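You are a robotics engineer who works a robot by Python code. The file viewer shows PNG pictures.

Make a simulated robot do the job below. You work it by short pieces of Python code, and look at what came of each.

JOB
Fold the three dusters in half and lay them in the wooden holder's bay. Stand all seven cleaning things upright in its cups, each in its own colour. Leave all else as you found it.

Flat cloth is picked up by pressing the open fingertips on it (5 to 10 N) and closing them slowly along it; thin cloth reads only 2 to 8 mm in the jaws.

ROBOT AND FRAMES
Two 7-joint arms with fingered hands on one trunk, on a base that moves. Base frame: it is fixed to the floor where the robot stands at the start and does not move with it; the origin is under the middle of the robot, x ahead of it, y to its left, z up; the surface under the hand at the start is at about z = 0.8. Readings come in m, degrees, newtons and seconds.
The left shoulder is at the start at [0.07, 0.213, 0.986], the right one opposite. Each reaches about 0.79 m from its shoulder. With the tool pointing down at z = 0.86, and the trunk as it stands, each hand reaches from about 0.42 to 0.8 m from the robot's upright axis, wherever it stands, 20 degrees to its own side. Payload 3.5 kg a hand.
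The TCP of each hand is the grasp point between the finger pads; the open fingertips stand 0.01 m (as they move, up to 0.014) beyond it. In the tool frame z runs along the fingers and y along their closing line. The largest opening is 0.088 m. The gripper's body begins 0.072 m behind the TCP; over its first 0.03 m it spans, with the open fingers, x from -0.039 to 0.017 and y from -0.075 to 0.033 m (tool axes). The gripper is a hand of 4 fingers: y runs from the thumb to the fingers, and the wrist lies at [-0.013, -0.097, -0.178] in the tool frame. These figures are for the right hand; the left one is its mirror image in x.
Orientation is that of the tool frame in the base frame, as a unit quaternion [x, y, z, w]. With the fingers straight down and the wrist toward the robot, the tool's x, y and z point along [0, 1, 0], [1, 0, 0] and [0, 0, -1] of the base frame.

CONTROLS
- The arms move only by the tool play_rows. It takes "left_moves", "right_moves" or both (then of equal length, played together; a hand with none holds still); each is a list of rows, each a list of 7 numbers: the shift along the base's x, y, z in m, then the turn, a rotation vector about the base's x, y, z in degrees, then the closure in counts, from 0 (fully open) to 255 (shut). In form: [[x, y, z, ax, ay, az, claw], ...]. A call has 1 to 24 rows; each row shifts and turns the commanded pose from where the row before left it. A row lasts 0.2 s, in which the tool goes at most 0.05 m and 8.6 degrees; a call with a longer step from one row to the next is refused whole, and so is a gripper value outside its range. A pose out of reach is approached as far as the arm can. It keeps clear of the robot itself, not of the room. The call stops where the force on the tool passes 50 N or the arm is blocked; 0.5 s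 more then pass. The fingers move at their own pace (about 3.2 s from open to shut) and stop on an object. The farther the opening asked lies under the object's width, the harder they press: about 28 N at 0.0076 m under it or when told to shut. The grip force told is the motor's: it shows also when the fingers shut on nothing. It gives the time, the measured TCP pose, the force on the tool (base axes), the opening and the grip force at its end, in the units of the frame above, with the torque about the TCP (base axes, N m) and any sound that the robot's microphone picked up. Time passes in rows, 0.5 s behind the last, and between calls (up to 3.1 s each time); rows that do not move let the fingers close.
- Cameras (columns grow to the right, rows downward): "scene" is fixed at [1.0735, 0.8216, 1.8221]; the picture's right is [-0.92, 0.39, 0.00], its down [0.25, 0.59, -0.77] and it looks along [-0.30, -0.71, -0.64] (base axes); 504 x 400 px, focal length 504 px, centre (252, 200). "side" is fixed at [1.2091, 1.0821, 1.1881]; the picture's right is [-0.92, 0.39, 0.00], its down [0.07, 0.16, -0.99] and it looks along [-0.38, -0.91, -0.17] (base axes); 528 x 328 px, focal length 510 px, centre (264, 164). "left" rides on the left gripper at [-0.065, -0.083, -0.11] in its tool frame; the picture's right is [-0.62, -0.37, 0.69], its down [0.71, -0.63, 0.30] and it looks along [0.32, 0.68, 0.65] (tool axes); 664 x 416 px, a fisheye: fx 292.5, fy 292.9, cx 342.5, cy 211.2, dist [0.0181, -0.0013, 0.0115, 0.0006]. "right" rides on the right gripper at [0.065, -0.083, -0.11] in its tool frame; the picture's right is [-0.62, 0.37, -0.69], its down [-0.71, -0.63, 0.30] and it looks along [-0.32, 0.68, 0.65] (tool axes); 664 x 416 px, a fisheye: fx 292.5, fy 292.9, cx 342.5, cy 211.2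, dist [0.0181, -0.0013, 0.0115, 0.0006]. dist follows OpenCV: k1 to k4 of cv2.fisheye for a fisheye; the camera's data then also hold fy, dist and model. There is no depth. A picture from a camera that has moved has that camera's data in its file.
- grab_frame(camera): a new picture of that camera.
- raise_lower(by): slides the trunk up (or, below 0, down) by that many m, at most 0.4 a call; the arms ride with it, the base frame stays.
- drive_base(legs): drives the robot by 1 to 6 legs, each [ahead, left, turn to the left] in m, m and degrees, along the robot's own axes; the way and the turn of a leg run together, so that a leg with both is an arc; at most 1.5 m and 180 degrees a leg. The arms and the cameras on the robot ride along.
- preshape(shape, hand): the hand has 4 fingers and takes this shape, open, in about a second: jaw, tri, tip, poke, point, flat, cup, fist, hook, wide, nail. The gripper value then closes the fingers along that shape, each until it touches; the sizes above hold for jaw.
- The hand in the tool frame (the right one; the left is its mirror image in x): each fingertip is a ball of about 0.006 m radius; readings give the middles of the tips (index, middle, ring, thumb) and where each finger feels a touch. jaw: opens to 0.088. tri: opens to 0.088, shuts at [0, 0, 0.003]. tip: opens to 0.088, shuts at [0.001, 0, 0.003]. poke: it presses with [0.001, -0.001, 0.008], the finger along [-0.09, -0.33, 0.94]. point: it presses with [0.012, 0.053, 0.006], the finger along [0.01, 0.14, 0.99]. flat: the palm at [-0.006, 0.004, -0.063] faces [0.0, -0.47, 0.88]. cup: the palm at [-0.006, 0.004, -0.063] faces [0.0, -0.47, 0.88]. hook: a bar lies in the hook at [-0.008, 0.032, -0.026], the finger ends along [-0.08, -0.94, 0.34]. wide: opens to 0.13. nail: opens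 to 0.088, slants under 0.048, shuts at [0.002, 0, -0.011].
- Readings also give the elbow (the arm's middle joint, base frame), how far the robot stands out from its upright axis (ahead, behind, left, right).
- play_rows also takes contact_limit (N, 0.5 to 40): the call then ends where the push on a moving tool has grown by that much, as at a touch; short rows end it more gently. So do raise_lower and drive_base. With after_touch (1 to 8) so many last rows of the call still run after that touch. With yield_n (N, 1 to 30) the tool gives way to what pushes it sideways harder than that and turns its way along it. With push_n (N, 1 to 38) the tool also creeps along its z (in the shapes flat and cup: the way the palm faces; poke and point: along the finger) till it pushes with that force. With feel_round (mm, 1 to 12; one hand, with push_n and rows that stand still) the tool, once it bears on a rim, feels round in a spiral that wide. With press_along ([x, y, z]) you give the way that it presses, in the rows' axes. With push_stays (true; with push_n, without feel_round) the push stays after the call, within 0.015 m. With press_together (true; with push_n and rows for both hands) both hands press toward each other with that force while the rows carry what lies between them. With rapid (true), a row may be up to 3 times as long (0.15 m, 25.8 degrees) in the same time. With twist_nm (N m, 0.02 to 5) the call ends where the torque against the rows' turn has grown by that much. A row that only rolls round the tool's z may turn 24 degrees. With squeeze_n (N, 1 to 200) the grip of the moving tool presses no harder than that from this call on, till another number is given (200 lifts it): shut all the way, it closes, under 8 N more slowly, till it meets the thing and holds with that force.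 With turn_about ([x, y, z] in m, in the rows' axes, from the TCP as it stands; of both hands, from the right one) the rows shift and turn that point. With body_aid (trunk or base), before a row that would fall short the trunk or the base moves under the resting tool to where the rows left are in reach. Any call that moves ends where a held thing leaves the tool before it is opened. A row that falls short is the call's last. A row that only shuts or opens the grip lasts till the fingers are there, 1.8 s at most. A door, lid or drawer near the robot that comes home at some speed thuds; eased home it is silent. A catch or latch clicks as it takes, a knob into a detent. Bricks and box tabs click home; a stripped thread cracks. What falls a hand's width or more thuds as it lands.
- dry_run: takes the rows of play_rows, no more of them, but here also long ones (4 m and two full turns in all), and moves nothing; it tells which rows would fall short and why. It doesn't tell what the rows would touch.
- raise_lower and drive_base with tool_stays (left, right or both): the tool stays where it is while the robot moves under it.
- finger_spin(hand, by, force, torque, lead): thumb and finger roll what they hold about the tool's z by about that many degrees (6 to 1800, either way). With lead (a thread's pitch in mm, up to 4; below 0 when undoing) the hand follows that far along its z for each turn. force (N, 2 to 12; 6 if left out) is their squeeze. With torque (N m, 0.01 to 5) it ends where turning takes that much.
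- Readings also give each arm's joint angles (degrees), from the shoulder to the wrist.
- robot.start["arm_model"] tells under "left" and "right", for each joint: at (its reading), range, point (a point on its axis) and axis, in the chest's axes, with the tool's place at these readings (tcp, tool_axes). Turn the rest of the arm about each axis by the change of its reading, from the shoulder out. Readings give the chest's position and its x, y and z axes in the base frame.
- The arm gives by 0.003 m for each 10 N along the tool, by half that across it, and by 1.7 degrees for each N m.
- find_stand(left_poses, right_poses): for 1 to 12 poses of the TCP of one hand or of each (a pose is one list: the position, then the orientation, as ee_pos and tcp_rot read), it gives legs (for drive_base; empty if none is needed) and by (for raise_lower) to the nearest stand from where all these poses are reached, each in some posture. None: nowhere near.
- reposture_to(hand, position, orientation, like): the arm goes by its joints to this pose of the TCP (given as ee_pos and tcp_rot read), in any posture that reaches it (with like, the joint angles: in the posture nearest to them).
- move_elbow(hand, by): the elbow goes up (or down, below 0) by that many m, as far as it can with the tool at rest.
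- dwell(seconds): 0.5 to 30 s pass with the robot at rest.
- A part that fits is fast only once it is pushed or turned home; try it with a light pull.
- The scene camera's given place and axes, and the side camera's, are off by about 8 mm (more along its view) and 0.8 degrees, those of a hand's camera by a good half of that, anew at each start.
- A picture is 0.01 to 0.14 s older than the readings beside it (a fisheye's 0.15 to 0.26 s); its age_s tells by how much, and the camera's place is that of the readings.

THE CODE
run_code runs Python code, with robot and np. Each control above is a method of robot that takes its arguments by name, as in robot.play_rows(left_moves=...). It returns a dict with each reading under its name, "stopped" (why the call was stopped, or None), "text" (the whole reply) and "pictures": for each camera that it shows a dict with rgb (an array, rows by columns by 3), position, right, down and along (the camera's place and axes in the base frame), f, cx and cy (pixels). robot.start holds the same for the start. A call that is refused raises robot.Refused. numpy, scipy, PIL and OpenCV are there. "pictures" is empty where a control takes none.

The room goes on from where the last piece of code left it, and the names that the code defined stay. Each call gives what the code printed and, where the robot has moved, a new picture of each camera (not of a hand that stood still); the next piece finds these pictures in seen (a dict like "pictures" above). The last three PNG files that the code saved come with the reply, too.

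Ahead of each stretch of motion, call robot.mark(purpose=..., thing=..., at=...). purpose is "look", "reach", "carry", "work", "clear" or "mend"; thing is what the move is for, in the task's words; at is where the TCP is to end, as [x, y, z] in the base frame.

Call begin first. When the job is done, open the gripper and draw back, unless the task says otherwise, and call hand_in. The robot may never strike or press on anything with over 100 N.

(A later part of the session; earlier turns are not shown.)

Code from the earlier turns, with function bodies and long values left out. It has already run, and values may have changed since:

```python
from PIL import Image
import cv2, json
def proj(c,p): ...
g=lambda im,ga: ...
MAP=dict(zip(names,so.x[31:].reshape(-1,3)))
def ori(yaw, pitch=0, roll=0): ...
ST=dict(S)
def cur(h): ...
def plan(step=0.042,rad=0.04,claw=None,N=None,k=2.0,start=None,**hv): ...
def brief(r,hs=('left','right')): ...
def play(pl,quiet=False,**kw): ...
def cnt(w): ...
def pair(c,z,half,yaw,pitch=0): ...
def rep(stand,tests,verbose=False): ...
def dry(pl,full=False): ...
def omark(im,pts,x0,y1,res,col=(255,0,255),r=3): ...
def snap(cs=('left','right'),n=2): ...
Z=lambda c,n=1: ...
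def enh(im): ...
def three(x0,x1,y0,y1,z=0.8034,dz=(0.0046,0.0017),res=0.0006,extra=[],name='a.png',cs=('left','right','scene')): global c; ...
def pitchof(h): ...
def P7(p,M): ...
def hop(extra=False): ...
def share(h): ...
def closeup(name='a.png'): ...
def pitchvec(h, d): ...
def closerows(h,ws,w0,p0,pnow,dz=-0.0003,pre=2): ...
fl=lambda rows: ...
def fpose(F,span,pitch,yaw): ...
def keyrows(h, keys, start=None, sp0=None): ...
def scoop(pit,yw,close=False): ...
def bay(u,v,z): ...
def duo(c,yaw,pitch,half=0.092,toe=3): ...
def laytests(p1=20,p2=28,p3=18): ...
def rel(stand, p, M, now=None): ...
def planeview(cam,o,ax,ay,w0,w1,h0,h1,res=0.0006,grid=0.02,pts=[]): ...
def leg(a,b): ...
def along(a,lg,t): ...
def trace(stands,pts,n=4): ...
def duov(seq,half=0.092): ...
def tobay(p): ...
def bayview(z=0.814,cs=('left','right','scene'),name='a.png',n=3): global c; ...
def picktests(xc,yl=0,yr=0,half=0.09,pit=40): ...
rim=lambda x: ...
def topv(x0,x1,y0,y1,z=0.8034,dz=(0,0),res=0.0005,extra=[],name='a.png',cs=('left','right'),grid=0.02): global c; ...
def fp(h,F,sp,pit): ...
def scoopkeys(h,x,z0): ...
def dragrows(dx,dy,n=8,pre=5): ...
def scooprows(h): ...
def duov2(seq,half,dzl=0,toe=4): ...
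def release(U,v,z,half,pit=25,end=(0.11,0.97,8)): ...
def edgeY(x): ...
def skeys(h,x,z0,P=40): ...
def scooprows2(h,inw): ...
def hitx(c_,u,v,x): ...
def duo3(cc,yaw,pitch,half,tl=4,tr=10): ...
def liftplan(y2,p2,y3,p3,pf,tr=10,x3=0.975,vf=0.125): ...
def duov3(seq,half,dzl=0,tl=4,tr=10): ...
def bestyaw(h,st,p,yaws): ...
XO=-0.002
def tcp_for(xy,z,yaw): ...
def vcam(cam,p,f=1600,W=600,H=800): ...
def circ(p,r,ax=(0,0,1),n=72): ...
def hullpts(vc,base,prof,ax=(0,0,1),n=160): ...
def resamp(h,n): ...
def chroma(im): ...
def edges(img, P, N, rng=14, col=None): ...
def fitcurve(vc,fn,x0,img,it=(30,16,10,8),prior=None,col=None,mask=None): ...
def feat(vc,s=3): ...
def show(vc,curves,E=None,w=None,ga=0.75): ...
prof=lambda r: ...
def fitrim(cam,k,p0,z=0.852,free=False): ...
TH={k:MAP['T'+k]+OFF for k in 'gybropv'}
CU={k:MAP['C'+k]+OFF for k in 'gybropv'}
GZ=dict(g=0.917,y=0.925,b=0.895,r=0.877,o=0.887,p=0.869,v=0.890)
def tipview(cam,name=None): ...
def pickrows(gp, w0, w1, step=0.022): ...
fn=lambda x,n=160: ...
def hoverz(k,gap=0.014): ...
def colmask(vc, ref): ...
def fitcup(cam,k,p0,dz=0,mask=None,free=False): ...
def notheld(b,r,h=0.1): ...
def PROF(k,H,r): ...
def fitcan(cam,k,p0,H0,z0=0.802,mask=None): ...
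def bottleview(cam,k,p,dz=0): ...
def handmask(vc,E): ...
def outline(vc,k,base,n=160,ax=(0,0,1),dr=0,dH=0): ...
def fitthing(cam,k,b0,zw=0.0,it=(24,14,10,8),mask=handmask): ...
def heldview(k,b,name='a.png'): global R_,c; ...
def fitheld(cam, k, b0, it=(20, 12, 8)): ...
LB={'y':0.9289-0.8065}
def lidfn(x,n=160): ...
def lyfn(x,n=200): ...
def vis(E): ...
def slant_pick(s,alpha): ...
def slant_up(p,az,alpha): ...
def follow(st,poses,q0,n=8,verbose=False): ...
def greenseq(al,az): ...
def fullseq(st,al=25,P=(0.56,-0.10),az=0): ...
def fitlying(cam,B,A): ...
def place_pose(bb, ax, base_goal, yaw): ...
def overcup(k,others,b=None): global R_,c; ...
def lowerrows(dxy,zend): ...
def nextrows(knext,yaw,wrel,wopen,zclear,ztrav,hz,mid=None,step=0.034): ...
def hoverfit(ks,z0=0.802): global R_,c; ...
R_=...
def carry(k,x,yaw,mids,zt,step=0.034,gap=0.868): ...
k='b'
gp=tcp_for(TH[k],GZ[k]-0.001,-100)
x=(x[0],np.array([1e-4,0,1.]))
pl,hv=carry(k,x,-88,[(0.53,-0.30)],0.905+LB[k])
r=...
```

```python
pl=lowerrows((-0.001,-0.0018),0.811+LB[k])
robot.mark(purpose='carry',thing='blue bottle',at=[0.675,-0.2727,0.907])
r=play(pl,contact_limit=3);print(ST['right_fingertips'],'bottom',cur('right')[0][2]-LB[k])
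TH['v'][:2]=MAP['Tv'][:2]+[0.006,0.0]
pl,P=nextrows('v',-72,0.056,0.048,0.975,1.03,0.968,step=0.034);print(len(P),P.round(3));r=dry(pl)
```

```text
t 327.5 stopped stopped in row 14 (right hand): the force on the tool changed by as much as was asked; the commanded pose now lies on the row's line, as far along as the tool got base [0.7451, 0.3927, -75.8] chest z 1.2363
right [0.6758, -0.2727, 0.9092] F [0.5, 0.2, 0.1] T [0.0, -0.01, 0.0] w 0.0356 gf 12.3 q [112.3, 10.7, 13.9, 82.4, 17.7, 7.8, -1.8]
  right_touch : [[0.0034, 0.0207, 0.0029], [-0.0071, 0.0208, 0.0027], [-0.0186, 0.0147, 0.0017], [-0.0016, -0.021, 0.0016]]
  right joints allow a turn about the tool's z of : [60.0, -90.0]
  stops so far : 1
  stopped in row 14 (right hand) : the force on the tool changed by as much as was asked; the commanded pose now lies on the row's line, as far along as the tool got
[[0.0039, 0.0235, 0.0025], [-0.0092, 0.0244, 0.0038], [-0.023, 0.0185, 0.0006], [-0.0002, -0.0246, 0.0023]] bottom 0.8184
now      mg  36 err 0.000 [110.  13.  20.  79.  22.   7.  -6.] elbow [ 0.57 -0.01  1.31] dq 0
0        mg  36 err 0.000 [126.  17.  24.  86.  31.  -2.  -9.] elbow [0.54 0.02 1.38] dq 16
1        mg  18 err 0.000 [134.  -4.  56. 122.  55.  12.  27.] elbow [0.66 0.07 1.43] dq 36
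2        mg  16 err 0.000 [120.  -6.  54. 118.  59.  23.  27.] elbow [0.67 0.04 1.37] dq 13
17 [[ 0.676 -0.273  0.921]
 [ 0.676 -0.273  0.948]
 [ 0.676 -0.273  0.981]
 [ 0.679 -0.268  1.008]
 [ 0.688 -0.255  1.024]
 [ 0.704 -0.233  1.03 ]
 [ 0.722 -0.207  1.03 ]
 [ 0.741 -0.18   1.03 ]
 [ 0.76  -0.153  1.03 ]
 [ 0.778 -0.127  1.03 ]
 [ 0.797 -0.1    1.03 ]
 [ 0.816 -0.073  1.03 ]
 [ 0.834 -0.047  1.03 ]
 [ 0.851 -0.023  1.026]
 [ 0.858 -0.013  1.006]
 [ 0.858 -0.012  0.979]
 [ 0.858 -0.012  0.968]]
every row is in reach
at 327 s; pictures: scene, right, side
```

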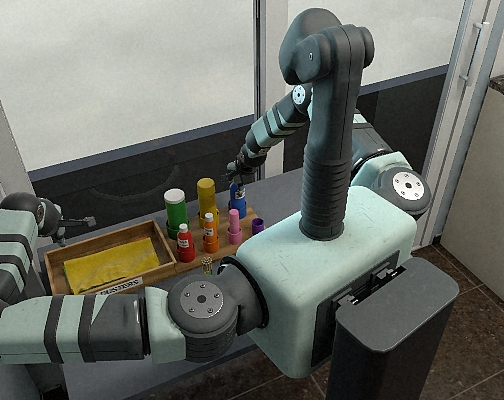

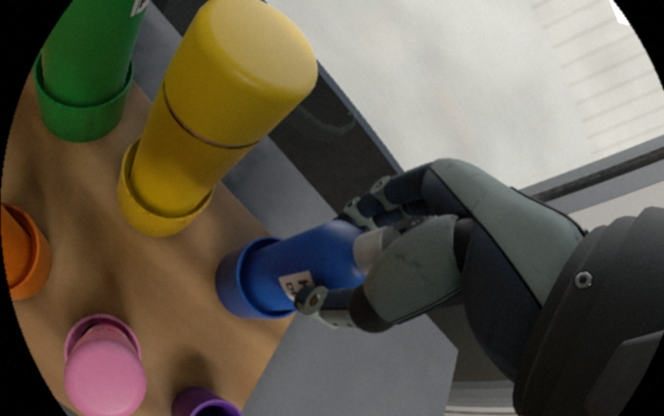

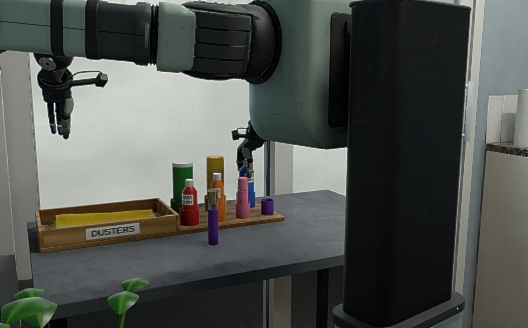

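```python
st_=(*ST['robot x, y, heading'],ST['chest position'][2]);sc=[]
for yw in (-80,-72,-62,-52,-42):
    o=follow(st_,[('now',cur('right')),('a',tcp_for(TH['v'],1.03,yw)),('b',tcp_for(TH['v'],0.89,yw))],ST['right_joint angles']);print(yw,[(int(a[1]),a[3].round()) for a in o[1:]]);sc.append((min(a[1] for a in o[1:]),yw))
YV=-62
pl,P=nextrows('v',YV,0.056,0.048,0.975,1.03,0.975,step=0.032);r=dry(pl)
if 'every row' in r['text']:
    robot.mark(purpose='clear',thing='blue bottle',at=[0.676,-0.273,1.02])
    robot.mark(purpose='reach',thing='purple brush',at=list(map(float,tcp_for(TH['v'],GZ['v'],YV)[0])))
    r=play(pl);print(ST['right_elbow']);fx=hoverfit('v')
    x,im=fitthing(R_,'v',[*TH['v'][:2],0.801],zw=20000);print(x.round(4))
```

```text
-80 [(15, array([133.,  -8.,  58., 119.,  60.,   9.,  36.])), (11, array([105., -12.,  50., 108.,  65.,  30.,  35.]))]
-72 [(18, array([133.,  -4.,  57., 122.,  55.,  12.,  27.])), (15, array([105.,  -8.,  50., 111.,  60.,  34.,  24.]))]
-62 [(20, array([134.,  -0.,  54., 124.,  48.,  16.,  15.])), (20, array([104.,  -2.,  49., 113.,  51.,  38.,   7.]))]
-52 [(19, array([134.,   4.,  51., 125.,  38.,  17.,   0.])), (19, array([105.,   4.,  47., 115.,  39.,  38., -12.]))]
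-42 [(19, array([135.,   7.,  47., 125.,  29.,  17., -14.])), (19, array([105.,   8.,  44., 115.,  27.,  36., -30.]))]
now      mg  36 err 0.000 [110.  13.  20.  79.  22.   7.  -6.] elbow [ 0.57 -0.01  1.31] dq 0
0        mg  36 err 0.000 [126.  17.  24.  86.  31.  -2.  -9.] elbow [0.54 0.02 1.38] dq 16
1        mg  20 err 0.000 [133.   0.  54. 124.  48.  16.  14.] elbow [0.63 0.06 1.43] dq 37
2        mg  20 err 0.000 [120.  -0.  55. 121.  53.  26.  13.] elbow [0.64 0.03 1.37] dq 13
every row is in reach
t 332.8 stopped None base [0.7451, 0.3927, -75.8] chest z 1.2365
right [0.8576, -0.0115, 0.9748] F [-0.4, -0.2, 0.3] T [0.05, -0.03, 0.02] w 0.0482 gf 0.0 q [134.3, -12.7, 41.0, 124.5, 34.2, 23.9, 21.4]
  right joints allow a turn about the tool's z of : [10.0, -170.0]
  stops so far : 1
[0.6927, 0.0802, 1.419]
v [ 0.8568 -0.0108  0.8034 -0.0006] off [0.0062 0.0023]
[ 0.8562 -0.0117  0.801  -0.0002]
at 333 s; pictures: scene, right, side, a.png
```

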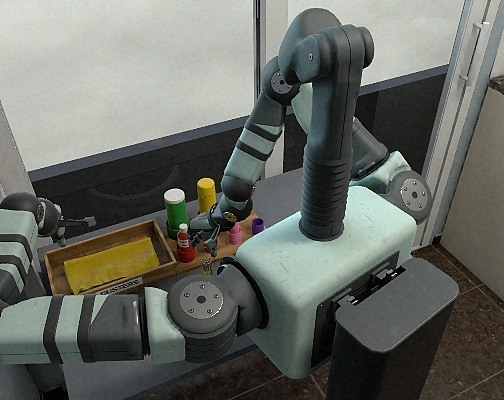

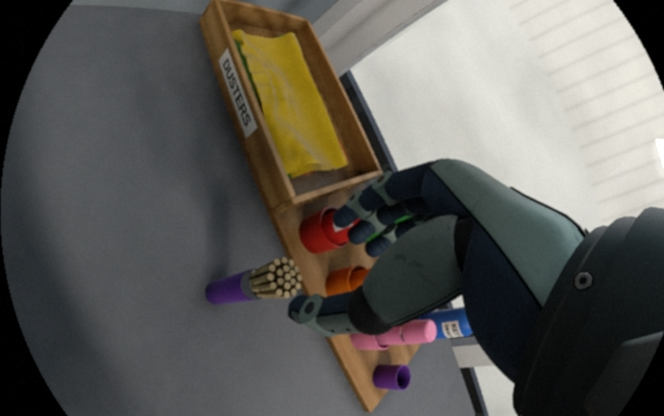

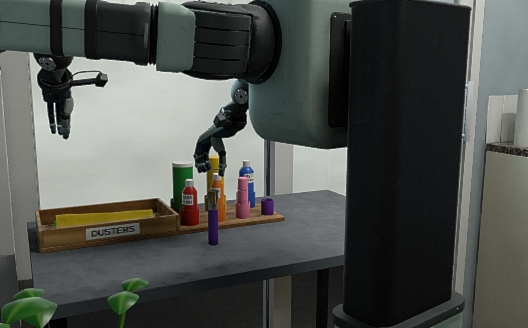

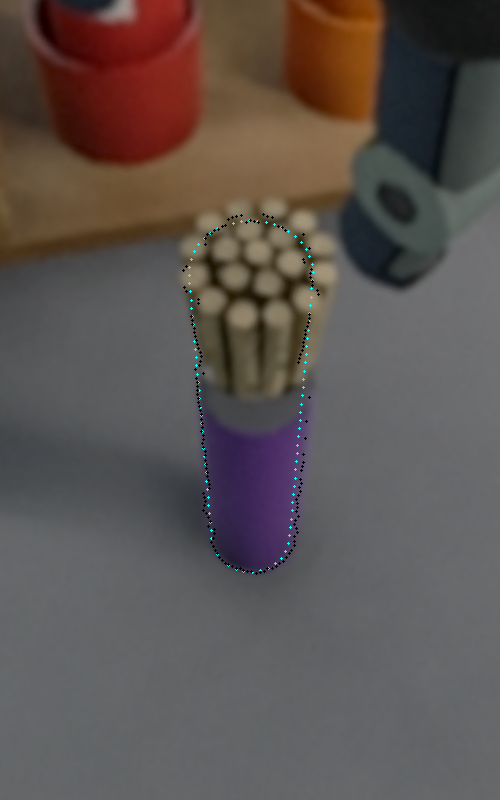

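```python
k='v';TH[k][:2]=[0.8552,-0.0118]
gp=tcp_for(TH[k],0.8905,YV)
pl=pickrows(gp,0.048,0.040,step=0.02)
r=dry(pl)
def fitbrush(cam,b0,z0):
    b0=np.r_[b0[:2],z0];ctr=b0+[0,0,0.06];D=np.linalg.norm(ctr-cam['position']);vc=vcam(cam,ctr,f=min(5600*D,2500),W=600,H=800)
    fn=lambda x,n=200:hullpts(vc,[x[0],x[1],z0],[(0,x[2]),(0.08,x[2])],n=n)
    im=np.dstack([colmask(vc,None)*0.7,feat(vc,2.5)*0.5]);vt=proj(vc,b0+[0,0,0.072])[1]
    x,E,w=fitcurve(vc,fn,[*b0[:2],0.011],im,it=(20,12,8),mask=lambda E:(E[:,1]>vt)*handmask(vc,E))
    return x,show(vc,[fn(x)[0],proj(vc,circ([x[0],x[1],z0+0.124],0.013)),proj(vc,circ([x[0],x[1],z0+0.08],0.011))],E,w)
if 'every row' in r['text']:
    robot.mark(purpose='reach',thing='purple brush',at=list(map(float,gp[0])))
    r=play(pl)
    c=snap(('right',),1);c=snap(('right','side','left'),6);R_=c['right']
    x,im=fitbrush(R_,TH[k],0.801);print(x.round(4),'hand axis',(cur('right')[0]+cur('right')[1][:,0]*XO).round(4))
    u,v=proj(c['side'],MAP['Tv']-[0,0,0.03]).astype(int)
    Image.fromarray(np.hstack([im,cv2.resize(c['side']['rgb'][v-40:v+40,u-30:u+30],None,fx=10,fy=10,interpolation=cv2.INTER_CUBIC)])).save('a.png')
```

```text
every row is in reach
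t 334.4 stopped None base [0.7451, 0.3927, -75.8] chest z 1.2371
right [0.8572, -0.0109, 0.8898] F [-0.5, 0.0, 0.1] T [0.02, -0.05, 0.01] w 0.0424 gf 1.6 q [113.5, -12.0, 38.8, 116.3, 40.5, 35.6, 16.5]
  right joints allow a turn about the tool's z of : [60.0, -170.0]
  stops so far : 1
[ 0.8562 -0.0126  0.0113] hand axis [ 0.8554 -0.0118  0.8898]
at 334 s; pictures: scene, right, side, a.png
```

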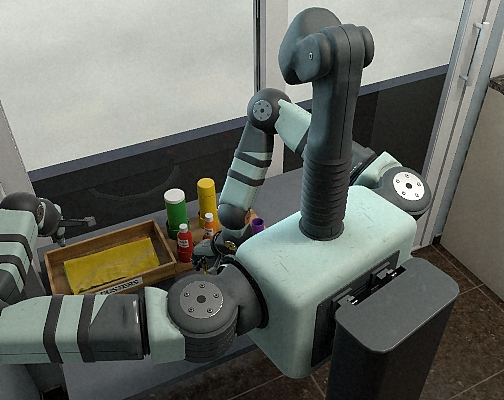

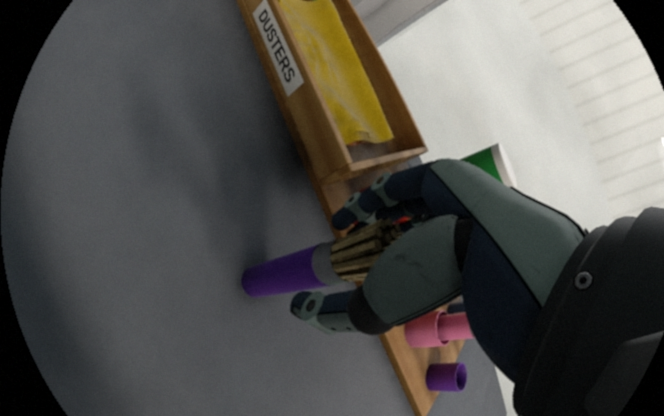

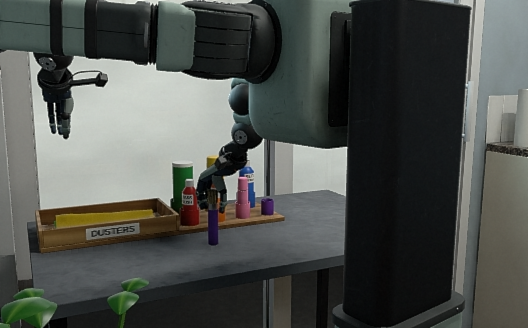

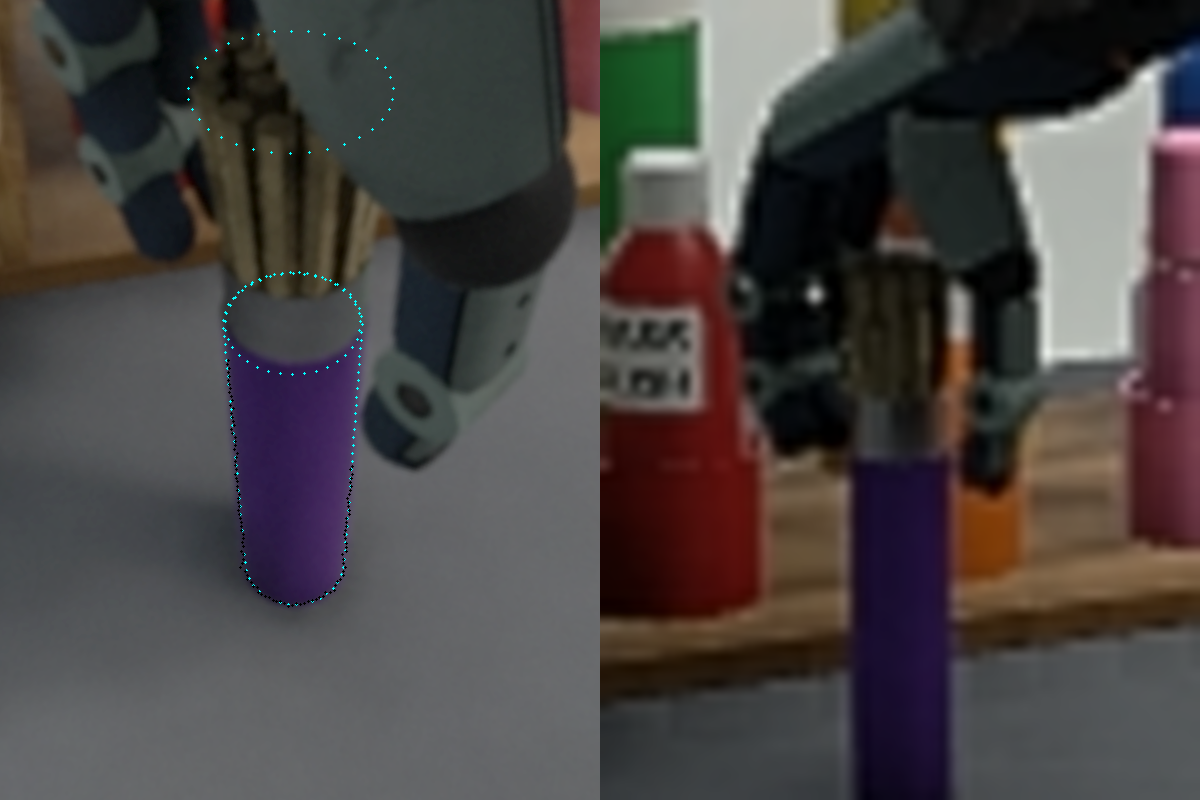

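```python
robot.mark(purpose='reach',thing='purple brush',at=[0.8576,-0.0114,0.8935])
r=play({'right_moves':fl([[0.0005,-0.0005,0.004,0,0,0,cnt(0.034)]]+Z(255,2))},squeeze_n=9);print(ST['right_fingertips'])
LB[k]=cur('right')[0][2]-0.801
c=snap(('right',),1);c=snap(('right','side'),6);R_=c['right']
x,im=fitbrush(R_,[0.8562,-0.0126],0.801);print(x.round(4),'hand axis',(cur('right')[0]+cur('right')[1][:,0]*XO).round(4))
Image.fromarray(np.hstack([im,cv2.resize(c['side']['rgb'][v-30:v+50,u-30:u+30],None,fx=10,fy=10,interpolation=cv2.INTER_CUBIC)])).save('a.png')
```

```text
t 336.3 stopped None base [0.7451, 0.3927, -75.8] chest z 1.2371
right [0.8581, -0.0117, 0.8941] F [-0.3, -0.1, 0.9] T [0.0, -0.04, 0.0] w 0.015 gf 6.6 q [114.3, -11.8, 39.2, 116.6, 40.7, 34.9, 16.6]
  left_mean force : [-0.23, 0.15, -0.46]
  right_mean force : [-0.36, -0.1, 0.49]
  right_touch : [[0.003, 0.0091, 0.0029], [-0.0092, 0.0099, 0.0038], None, [-0.0015, -0.0124, 0.0026]]
  right joints allow a turn about the tool's z of : [60.0, -170.0]
  stops so far : 1
[[0.0052, 0.0118, 0.0027], [-0.0096, 0.0138, 0.0044], [-0.0229, 0.0076, 0.0005], [0.001, -0.0161, 0.003]]
[ 0.8551 -0.0124  0.0113] hand axis [ 0.8563 -0.0126  0.8941]
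at 336 s; pictures: scene, right, side, a.png
```

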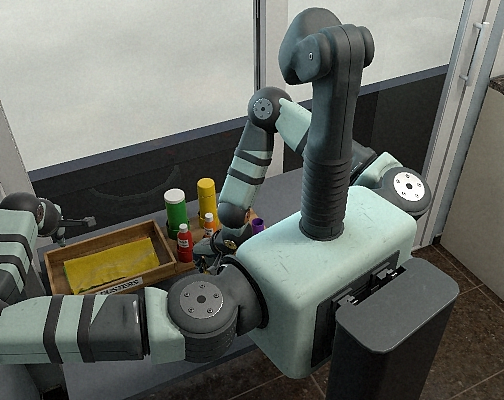

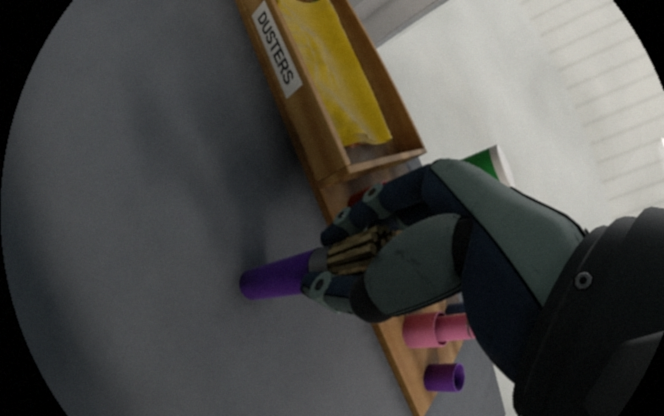

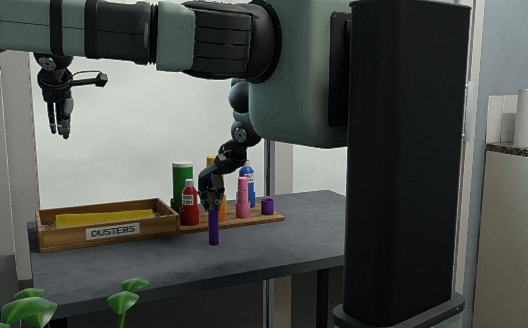

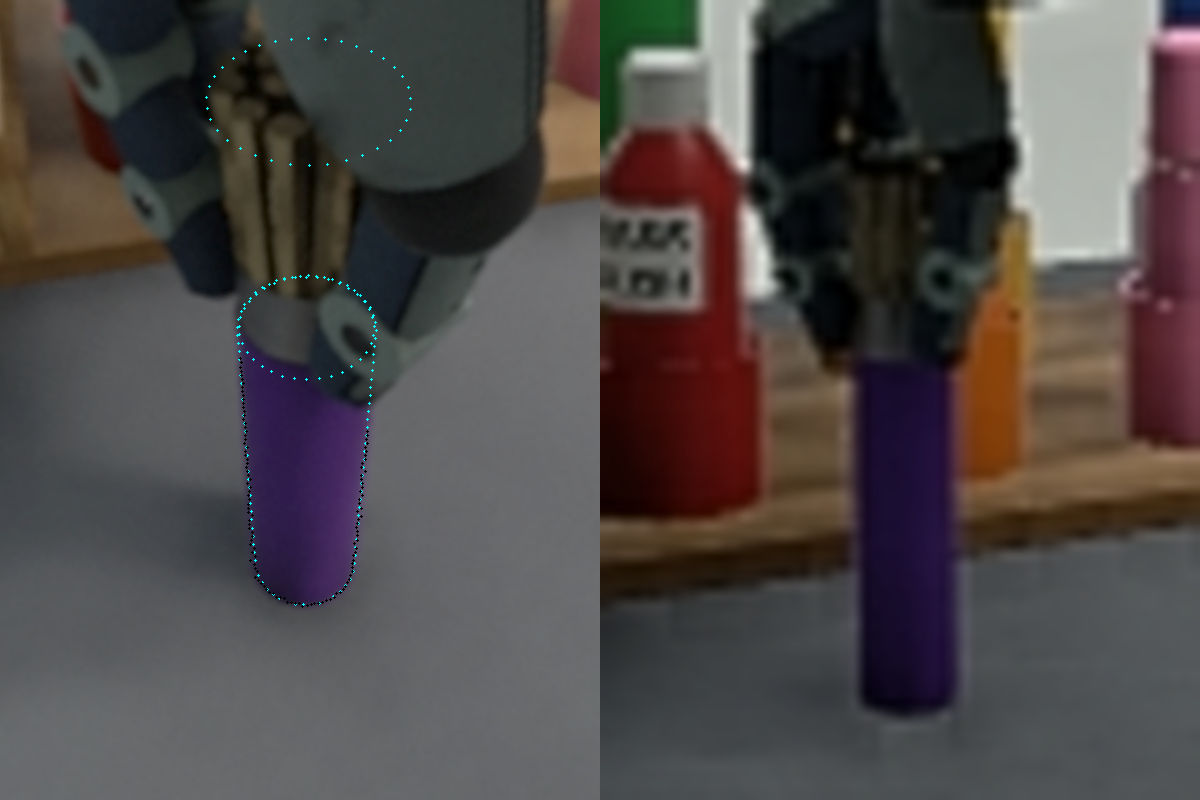

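```python
CU['v'][:2]=MAP['Cv'][:2]+[0.0048,-0.0025]
x=(np.array([0.8551,-0.0124,0.801]),np.array([1e-4,0,1.]))
pl,hv=carry(k,x,-82,[(0.69,-0.085)],0.897+LB[k],step=0.032);r=dry(pl)
if 'every row' in r['text']:
    robot.mark(purpose='carry',thing='purple brush',at=list(map(float,hv[0]-[0,0,0.052])))
    r=play(pl);print(ST['right_fingertips'])
    bb,ax=overcup('v','')
    xb,im=fitbrush(R_,bb,bb[2]);print(xb.round(4));Image.fromarray(im).save('c.png')
```

```text
14 [[ 0.858 -0.012  0.812]
 [ 0.858 -0.012  0.838]
 [ 0.855 -0.013  0.865]
 [ 0.842 -0.019  0.883]
 [ 0.818 -0.029  0.889]
 [ 0.79  -0.041  0.891]
 [ 0.762 -0.054  0.893]
 [ 0.734 -0.066  0.894]
 [ 0.708 -0.081  0.895]
 [ 0.688 -0.101  0.895]
 [ 0.673 -0.126  0.892]
 [ 0.661 -0.155  0.889]
 [ 0.654 -0.171  0.879]
 [ 0.654 -0.171  0.868]]
now      mg  23 err 0.000 [103.   0.  52. 113.  54.  39.   5.] elbow [ 0.65 -0.    1.29] dq 0
0        mg  23 err 0.000 [117.   2.  59. 121.  58.  27.  11.] elbow [0.63 0.02 1.36] dq 14
1        mg  13 err 0.000 [126.  35.  41. 130.  46.  29. -10.] elbow [0.46 0.03 1.37] dq 32
2        mg  15 err 0.000 [123.  37.  38. 113.  42.  23. -17.] elbow [0.45 0.02 1.35] dq 17
3        mg  31 err 0.000 [120.  36.  37. 112.  40.  25. -17.] elbow [0.46 0.02 1.34] dq 2
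every row is in reach
t 340.1 stopped None base [0.7451, 0.3927, -75.8] chest z 1.2358
right [0.654, -0.1713, 0.961] F [-0.4, -0.2, -0.4] T [0.04, -0.04, 0.02] w 0.0146 gf 6.0 q [127.3, 27.8, 23.5, 114.5, 29.7, 23.3, -11.2]
  right_touch : [[0.0022, 0.0078, 0.0025], [-0.0081, 0.0103, 0.0048], None, [-0.0016, -0.0123, 0.0037]]
  right joints allow a turn about the tool's z of : [230.0, -230.0]
  stops so far : 1
[[0.0052, 0.0118, 0.0027], [-0.0085, 0.0135, 0.0043], [-0.0229, 0.0076, 0.0005], [0.0005, -0.0153, 0.0032]]
held: grip point [ 0.6535 -0.1653] base [ 0.6539 -0.1694  0.868 ] tilt deg [-0.3  2.7]
cup v [ 0.6513 -0.1719  0.0166] off [ 0.0047 -0.0036] -> own cup [ 0.6513 -0.1719]
[ 0.6526 -0.169   0.0112]
at 340 s; pictures: scene, right, side, a.png, b.png, c.png
```

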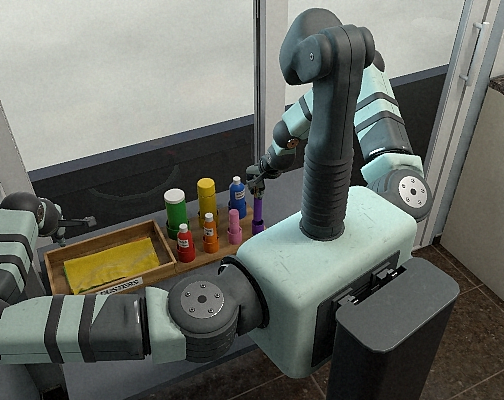

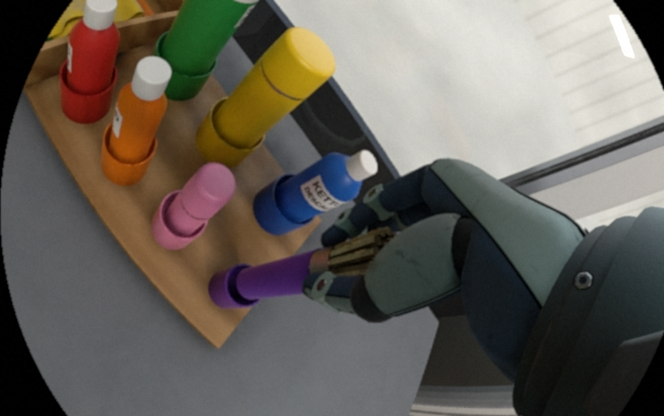

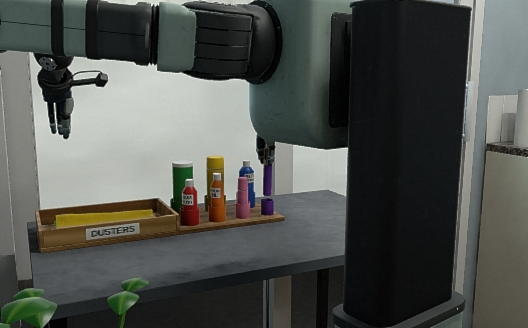

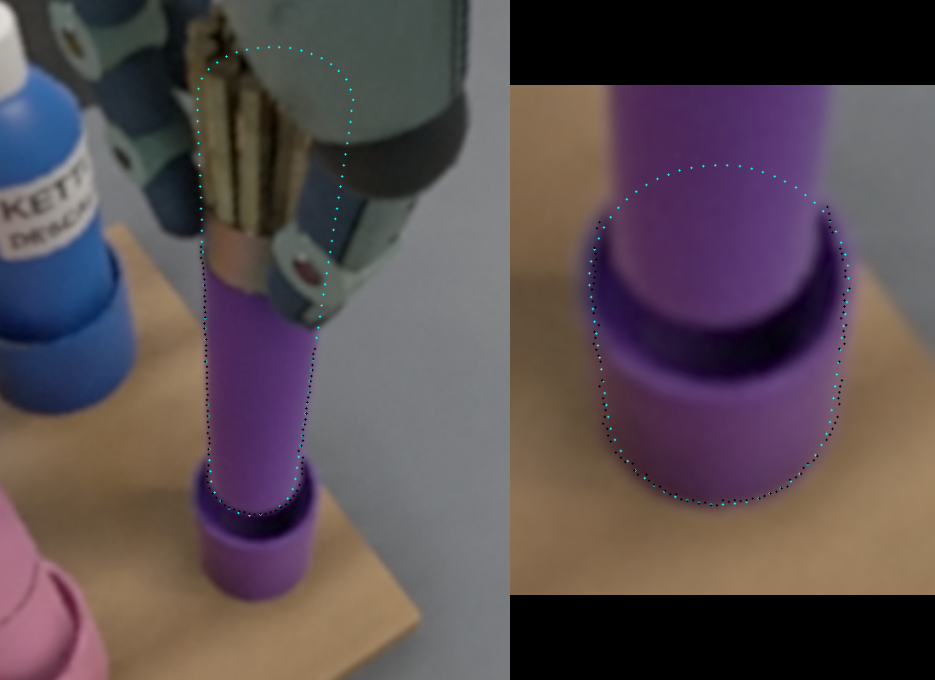

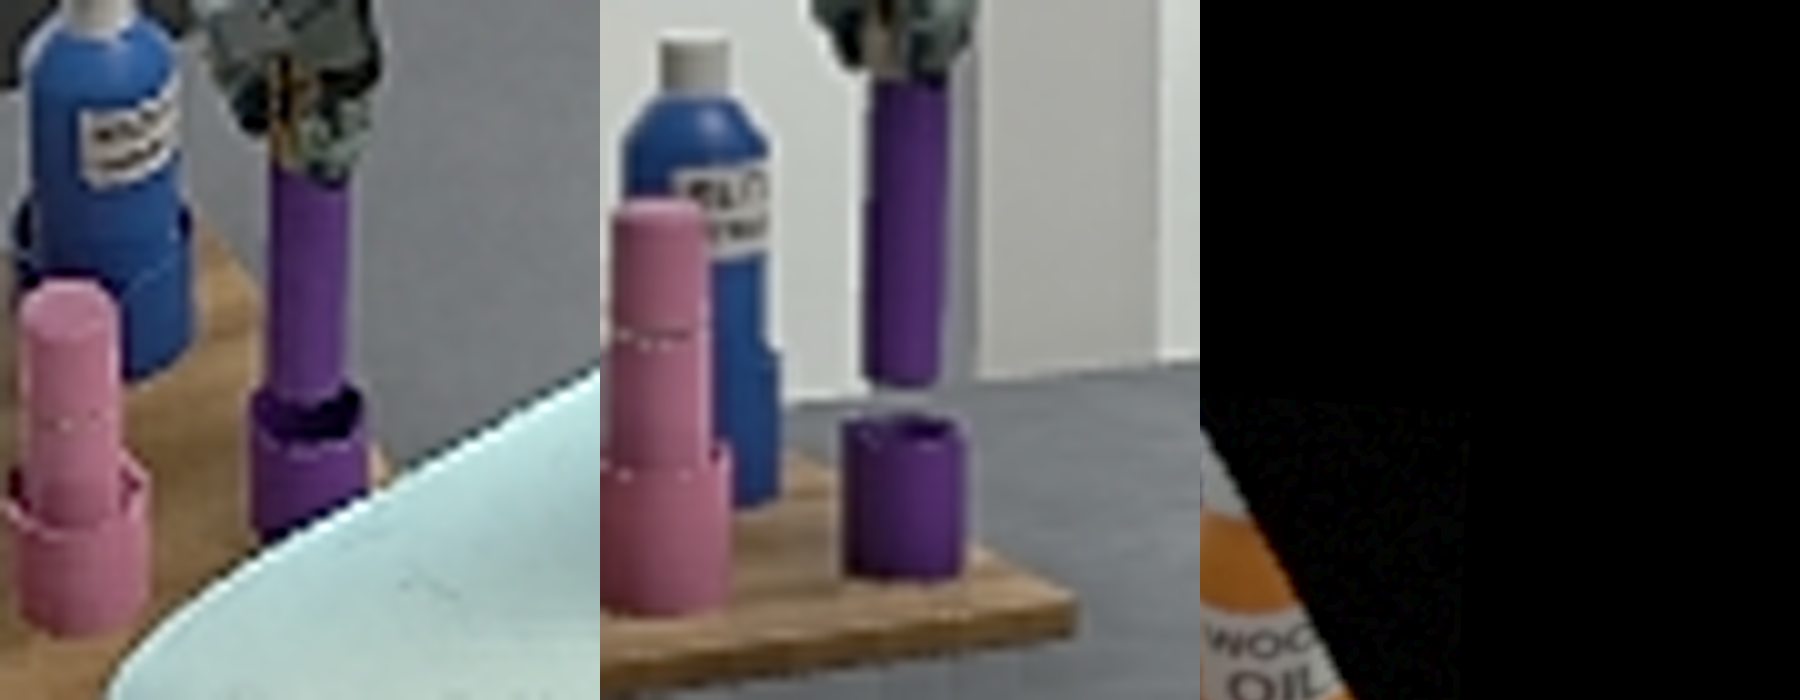

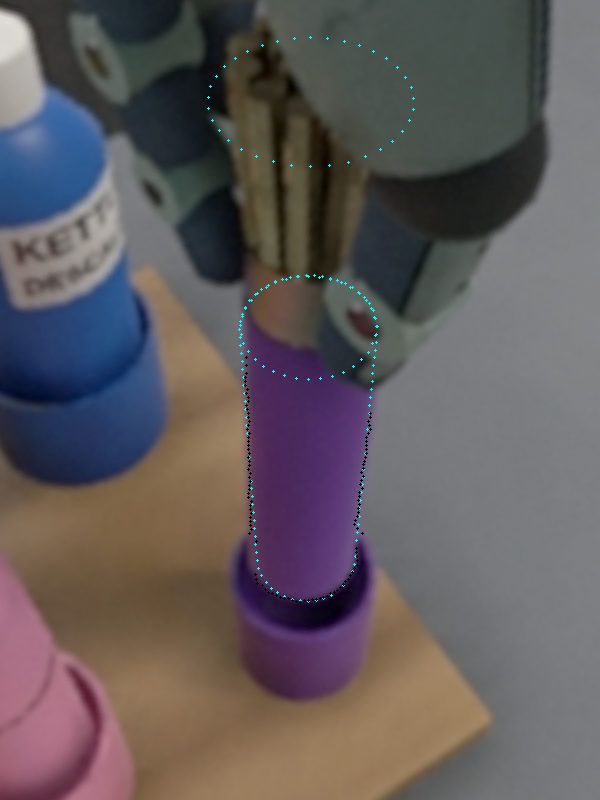

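```python
pl=lowerrows((-0.0015,-0.0022),0.812+LB[k])
robot.mark(purpose='carry',thing='purple brush',at=[0.6525,-0.1735,0.911])
r=play(pl,contact_limit=2.5);print(ST['right_fingertips'],'bottom',cur('right')[0][2]-LB[k])
c=snap(('right','side'),4);R_=c['right']
u,v=proj(c['side'],MAP['Cv']+[0,0,0.02]).astype(int)
Image.fromarray(np.hstack([g(vcam(R_,CU['v']+[0,0,0.01],f=1000,W=600,H=800)['rgb'],0.7),cv2.resize(c['side']['rgb'][v-40:v+40,u-30:u+30],None,fx=10,fy=10,interpolation=cv2.INTER_CUBIC)])).save('a.png')
```

```text
t 343.5 stopped stopped in row 15 (right hand): the force on the tool changed by as much as was asked; the commanded pose now lies on the row's line, as far along as the tool got base [0.7451, 0.3927, -75.8] chest z 1.2358
right [0.6538, -0.1739, 0.9111] F [-0.4, -0.1, 0.3] T [0.0, -0.06, 0.01] w 0.0156 gf 7.5 q [118.5, 26.4, 22.5, 109.9, 24.8, 27.8, -13.1]
  right_touch : [[0.0025, 0.0086, 0.0035], [-0.008, 0.0087, 0.0038], None, [-0.0011, -0.0121, 0.0015]]
  right joints allow a turn about the tool's z of : [240.0, -230.0]
  stops so far : 1
  stopped in row 15 (right hand) : the force on the tool changed by as much as was asked; the commanded pose now lies on the row's line, as far along as the tool got
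[[0.0052, 0.0118, 0.0027], [-0.0096, 0.0132, 0.0027], [-0.0229, 0.0076, 0.0005], [0.0013, -0.0158, 0.0019]] bottom 0.8180000000000001
at 344 s; pictures: scene, right, side, a.png
```

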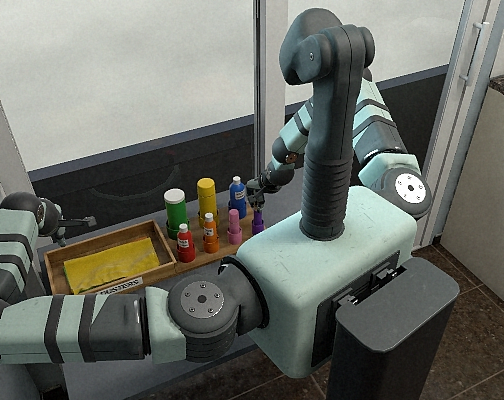

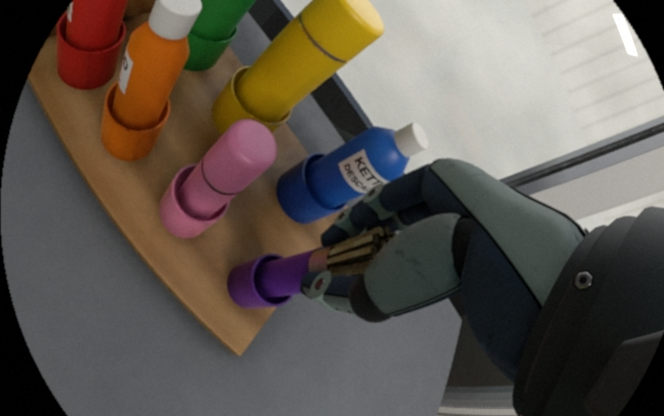

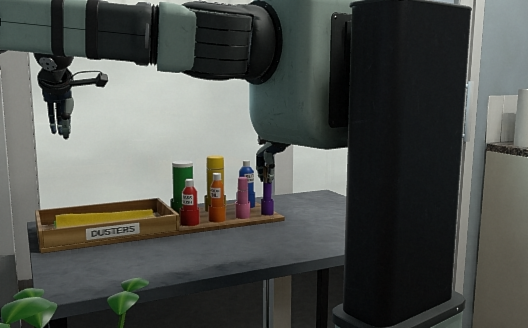

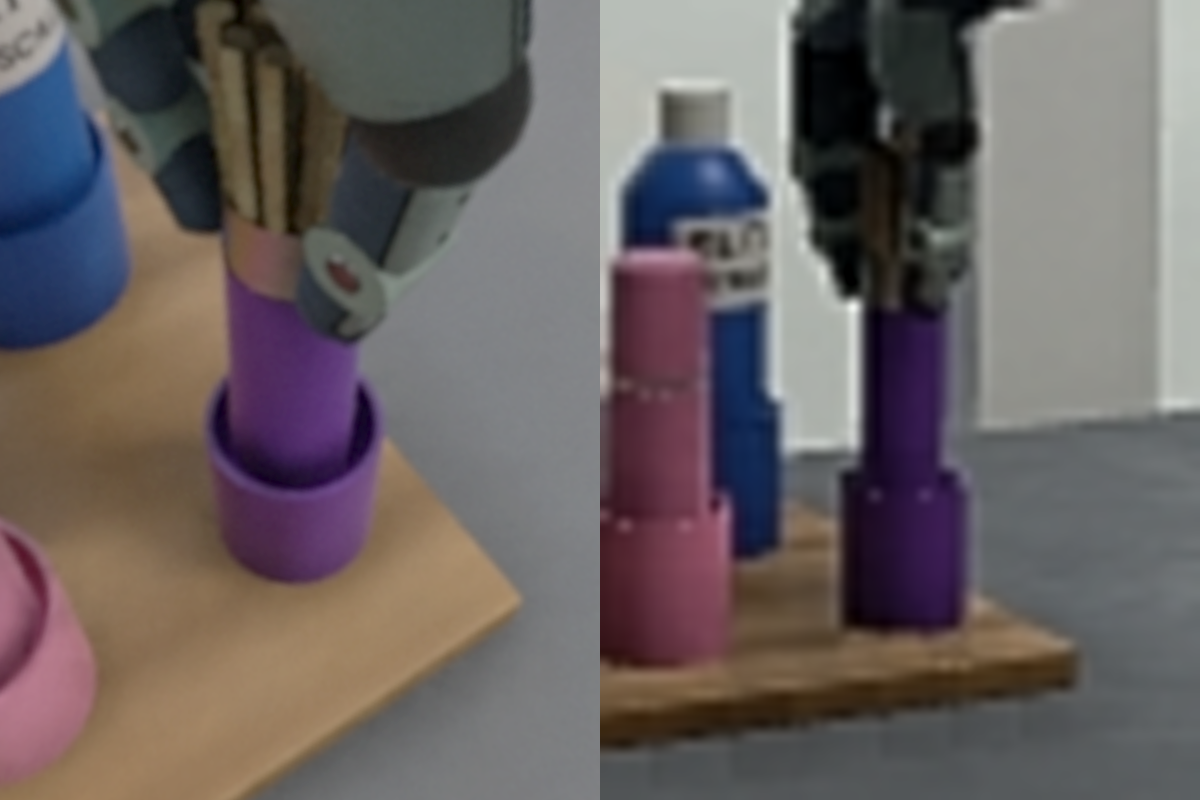

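```python
p0,M0=cur('right');end=np.array([0.56,-0.16,1.06])
pl=plan(right=[([p0[0],p0[1],1.03],None),(end,ori(-82,6))],claw=0,rad=0.04,step=0.028)
P=p0+np.cumsum(np.array(pl['right_moves'])[:,:3],0)
for row,q in zip(pl['right_moves'],P):
    if q[2]<0.975: row[6]=cnt(0.05)
pl['right_moves']=Z(cnt(0.046),1)+pl['right_moves'];pl['left_moves']=Z(0,len(pl['right_moves']))
print(P.round(3));follow((*ST['robot x, y, heading'],ST['chest position'][2]),[('now',(p0,M0)),('a',(np.r_[p0[:2],1.03],M0)),('b',(end,ori(-82,6)))],ST['right_joint angles'],verbose=True)
r=dry(pl)
if 'every row' in r['text']:
    robot.mark(purpose='clear',thing='purple brush',at=list(map(float,end)))
    r=play(pl)
    c=snap(('right','left'),1);c=snap(('right','left','side','scene'),5)
    Image.fromarray(np.vstack([cv2.resize(c['side']['rgb'][140:265,20:320],None,fx=5,fy=5,interpolation=cv2.INTER_CUBIC),cv2.resize(c['scene']['rgb'][165:320,20:320],None,fx=5,fy=5,interpolation=cv2.INTER_CUBIC)])).save('a.png')
    Image.fromarray(np.hstack([g(vcam(c['right'],[0.74,-0.21,0.87],f=900,W=900,H=800)['rgb'],0.75),g(vcam(c['left'],bay(-0.03,0,0.83),f=850,W=900,H=800)['rgb'],0.75)])).save('b.png')
```

```text
[[ 0.654 -0.174  0.92 ]
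 [ 0.654 -0.174  0.942]
 [ 0.654 -0.174  0.968]
 [ 0.654 -0.174  0.994]
 [ 0.648 -0.173  1.016]
 [ 0.635 -0.171  1.032]
 [ 0.614 -0.168  1.043]
 [ 0.589 -0.164  1.051]
 [ 0.569 -0.161  1.057]
 [ 0.56  -0.16   1.06 ]]
now      mg  36 err 0.000 [117.  27.  25. 108.  27.  27. -14.] elbow [0.5  0.   1.33] dq 0
a        mg  29 err 0.000 [135.  31.  30. 114.  39.  14. -12.] elbow [0.47 0.05 1.4 ] dq 18
b        mg  20 err 0.000 [149.  57.  24. 124.  43.  20. -31.] elbow [0.35 0.11 1.37] dq 25
every row is in reach
t 347.7 stopped None base [0.7451, 0.3927, -75.8] chest z 1.2366
right [0.5587, -0.1596, 1.0602] F [-0.8, -0.1, 0.1] T [0.03, -0.09, 0.05] w 0.0828 gf 0.1 q [156.7, 47.1, 9.6, 125.5, 31.3, 17.6, -27.8]
left [1.1562, -0.0864, 1.0687] F [-0.5, 0.0, -0.4] T [-0.04, -0.03, 0.04] w 0.087 gf 0.1 q [100.2, 65.0, 87.7, 104.9, 54.2, 12.8, -67.9]
  left joints allow a turn about the tool's z of : [220.0, -140.0]
  right joints allow a turn about the tool's z of : [240.0, -220.0]
  stops so far : 1
at 348 s; pictures: scene, right, left, side, a.png, b.png
```

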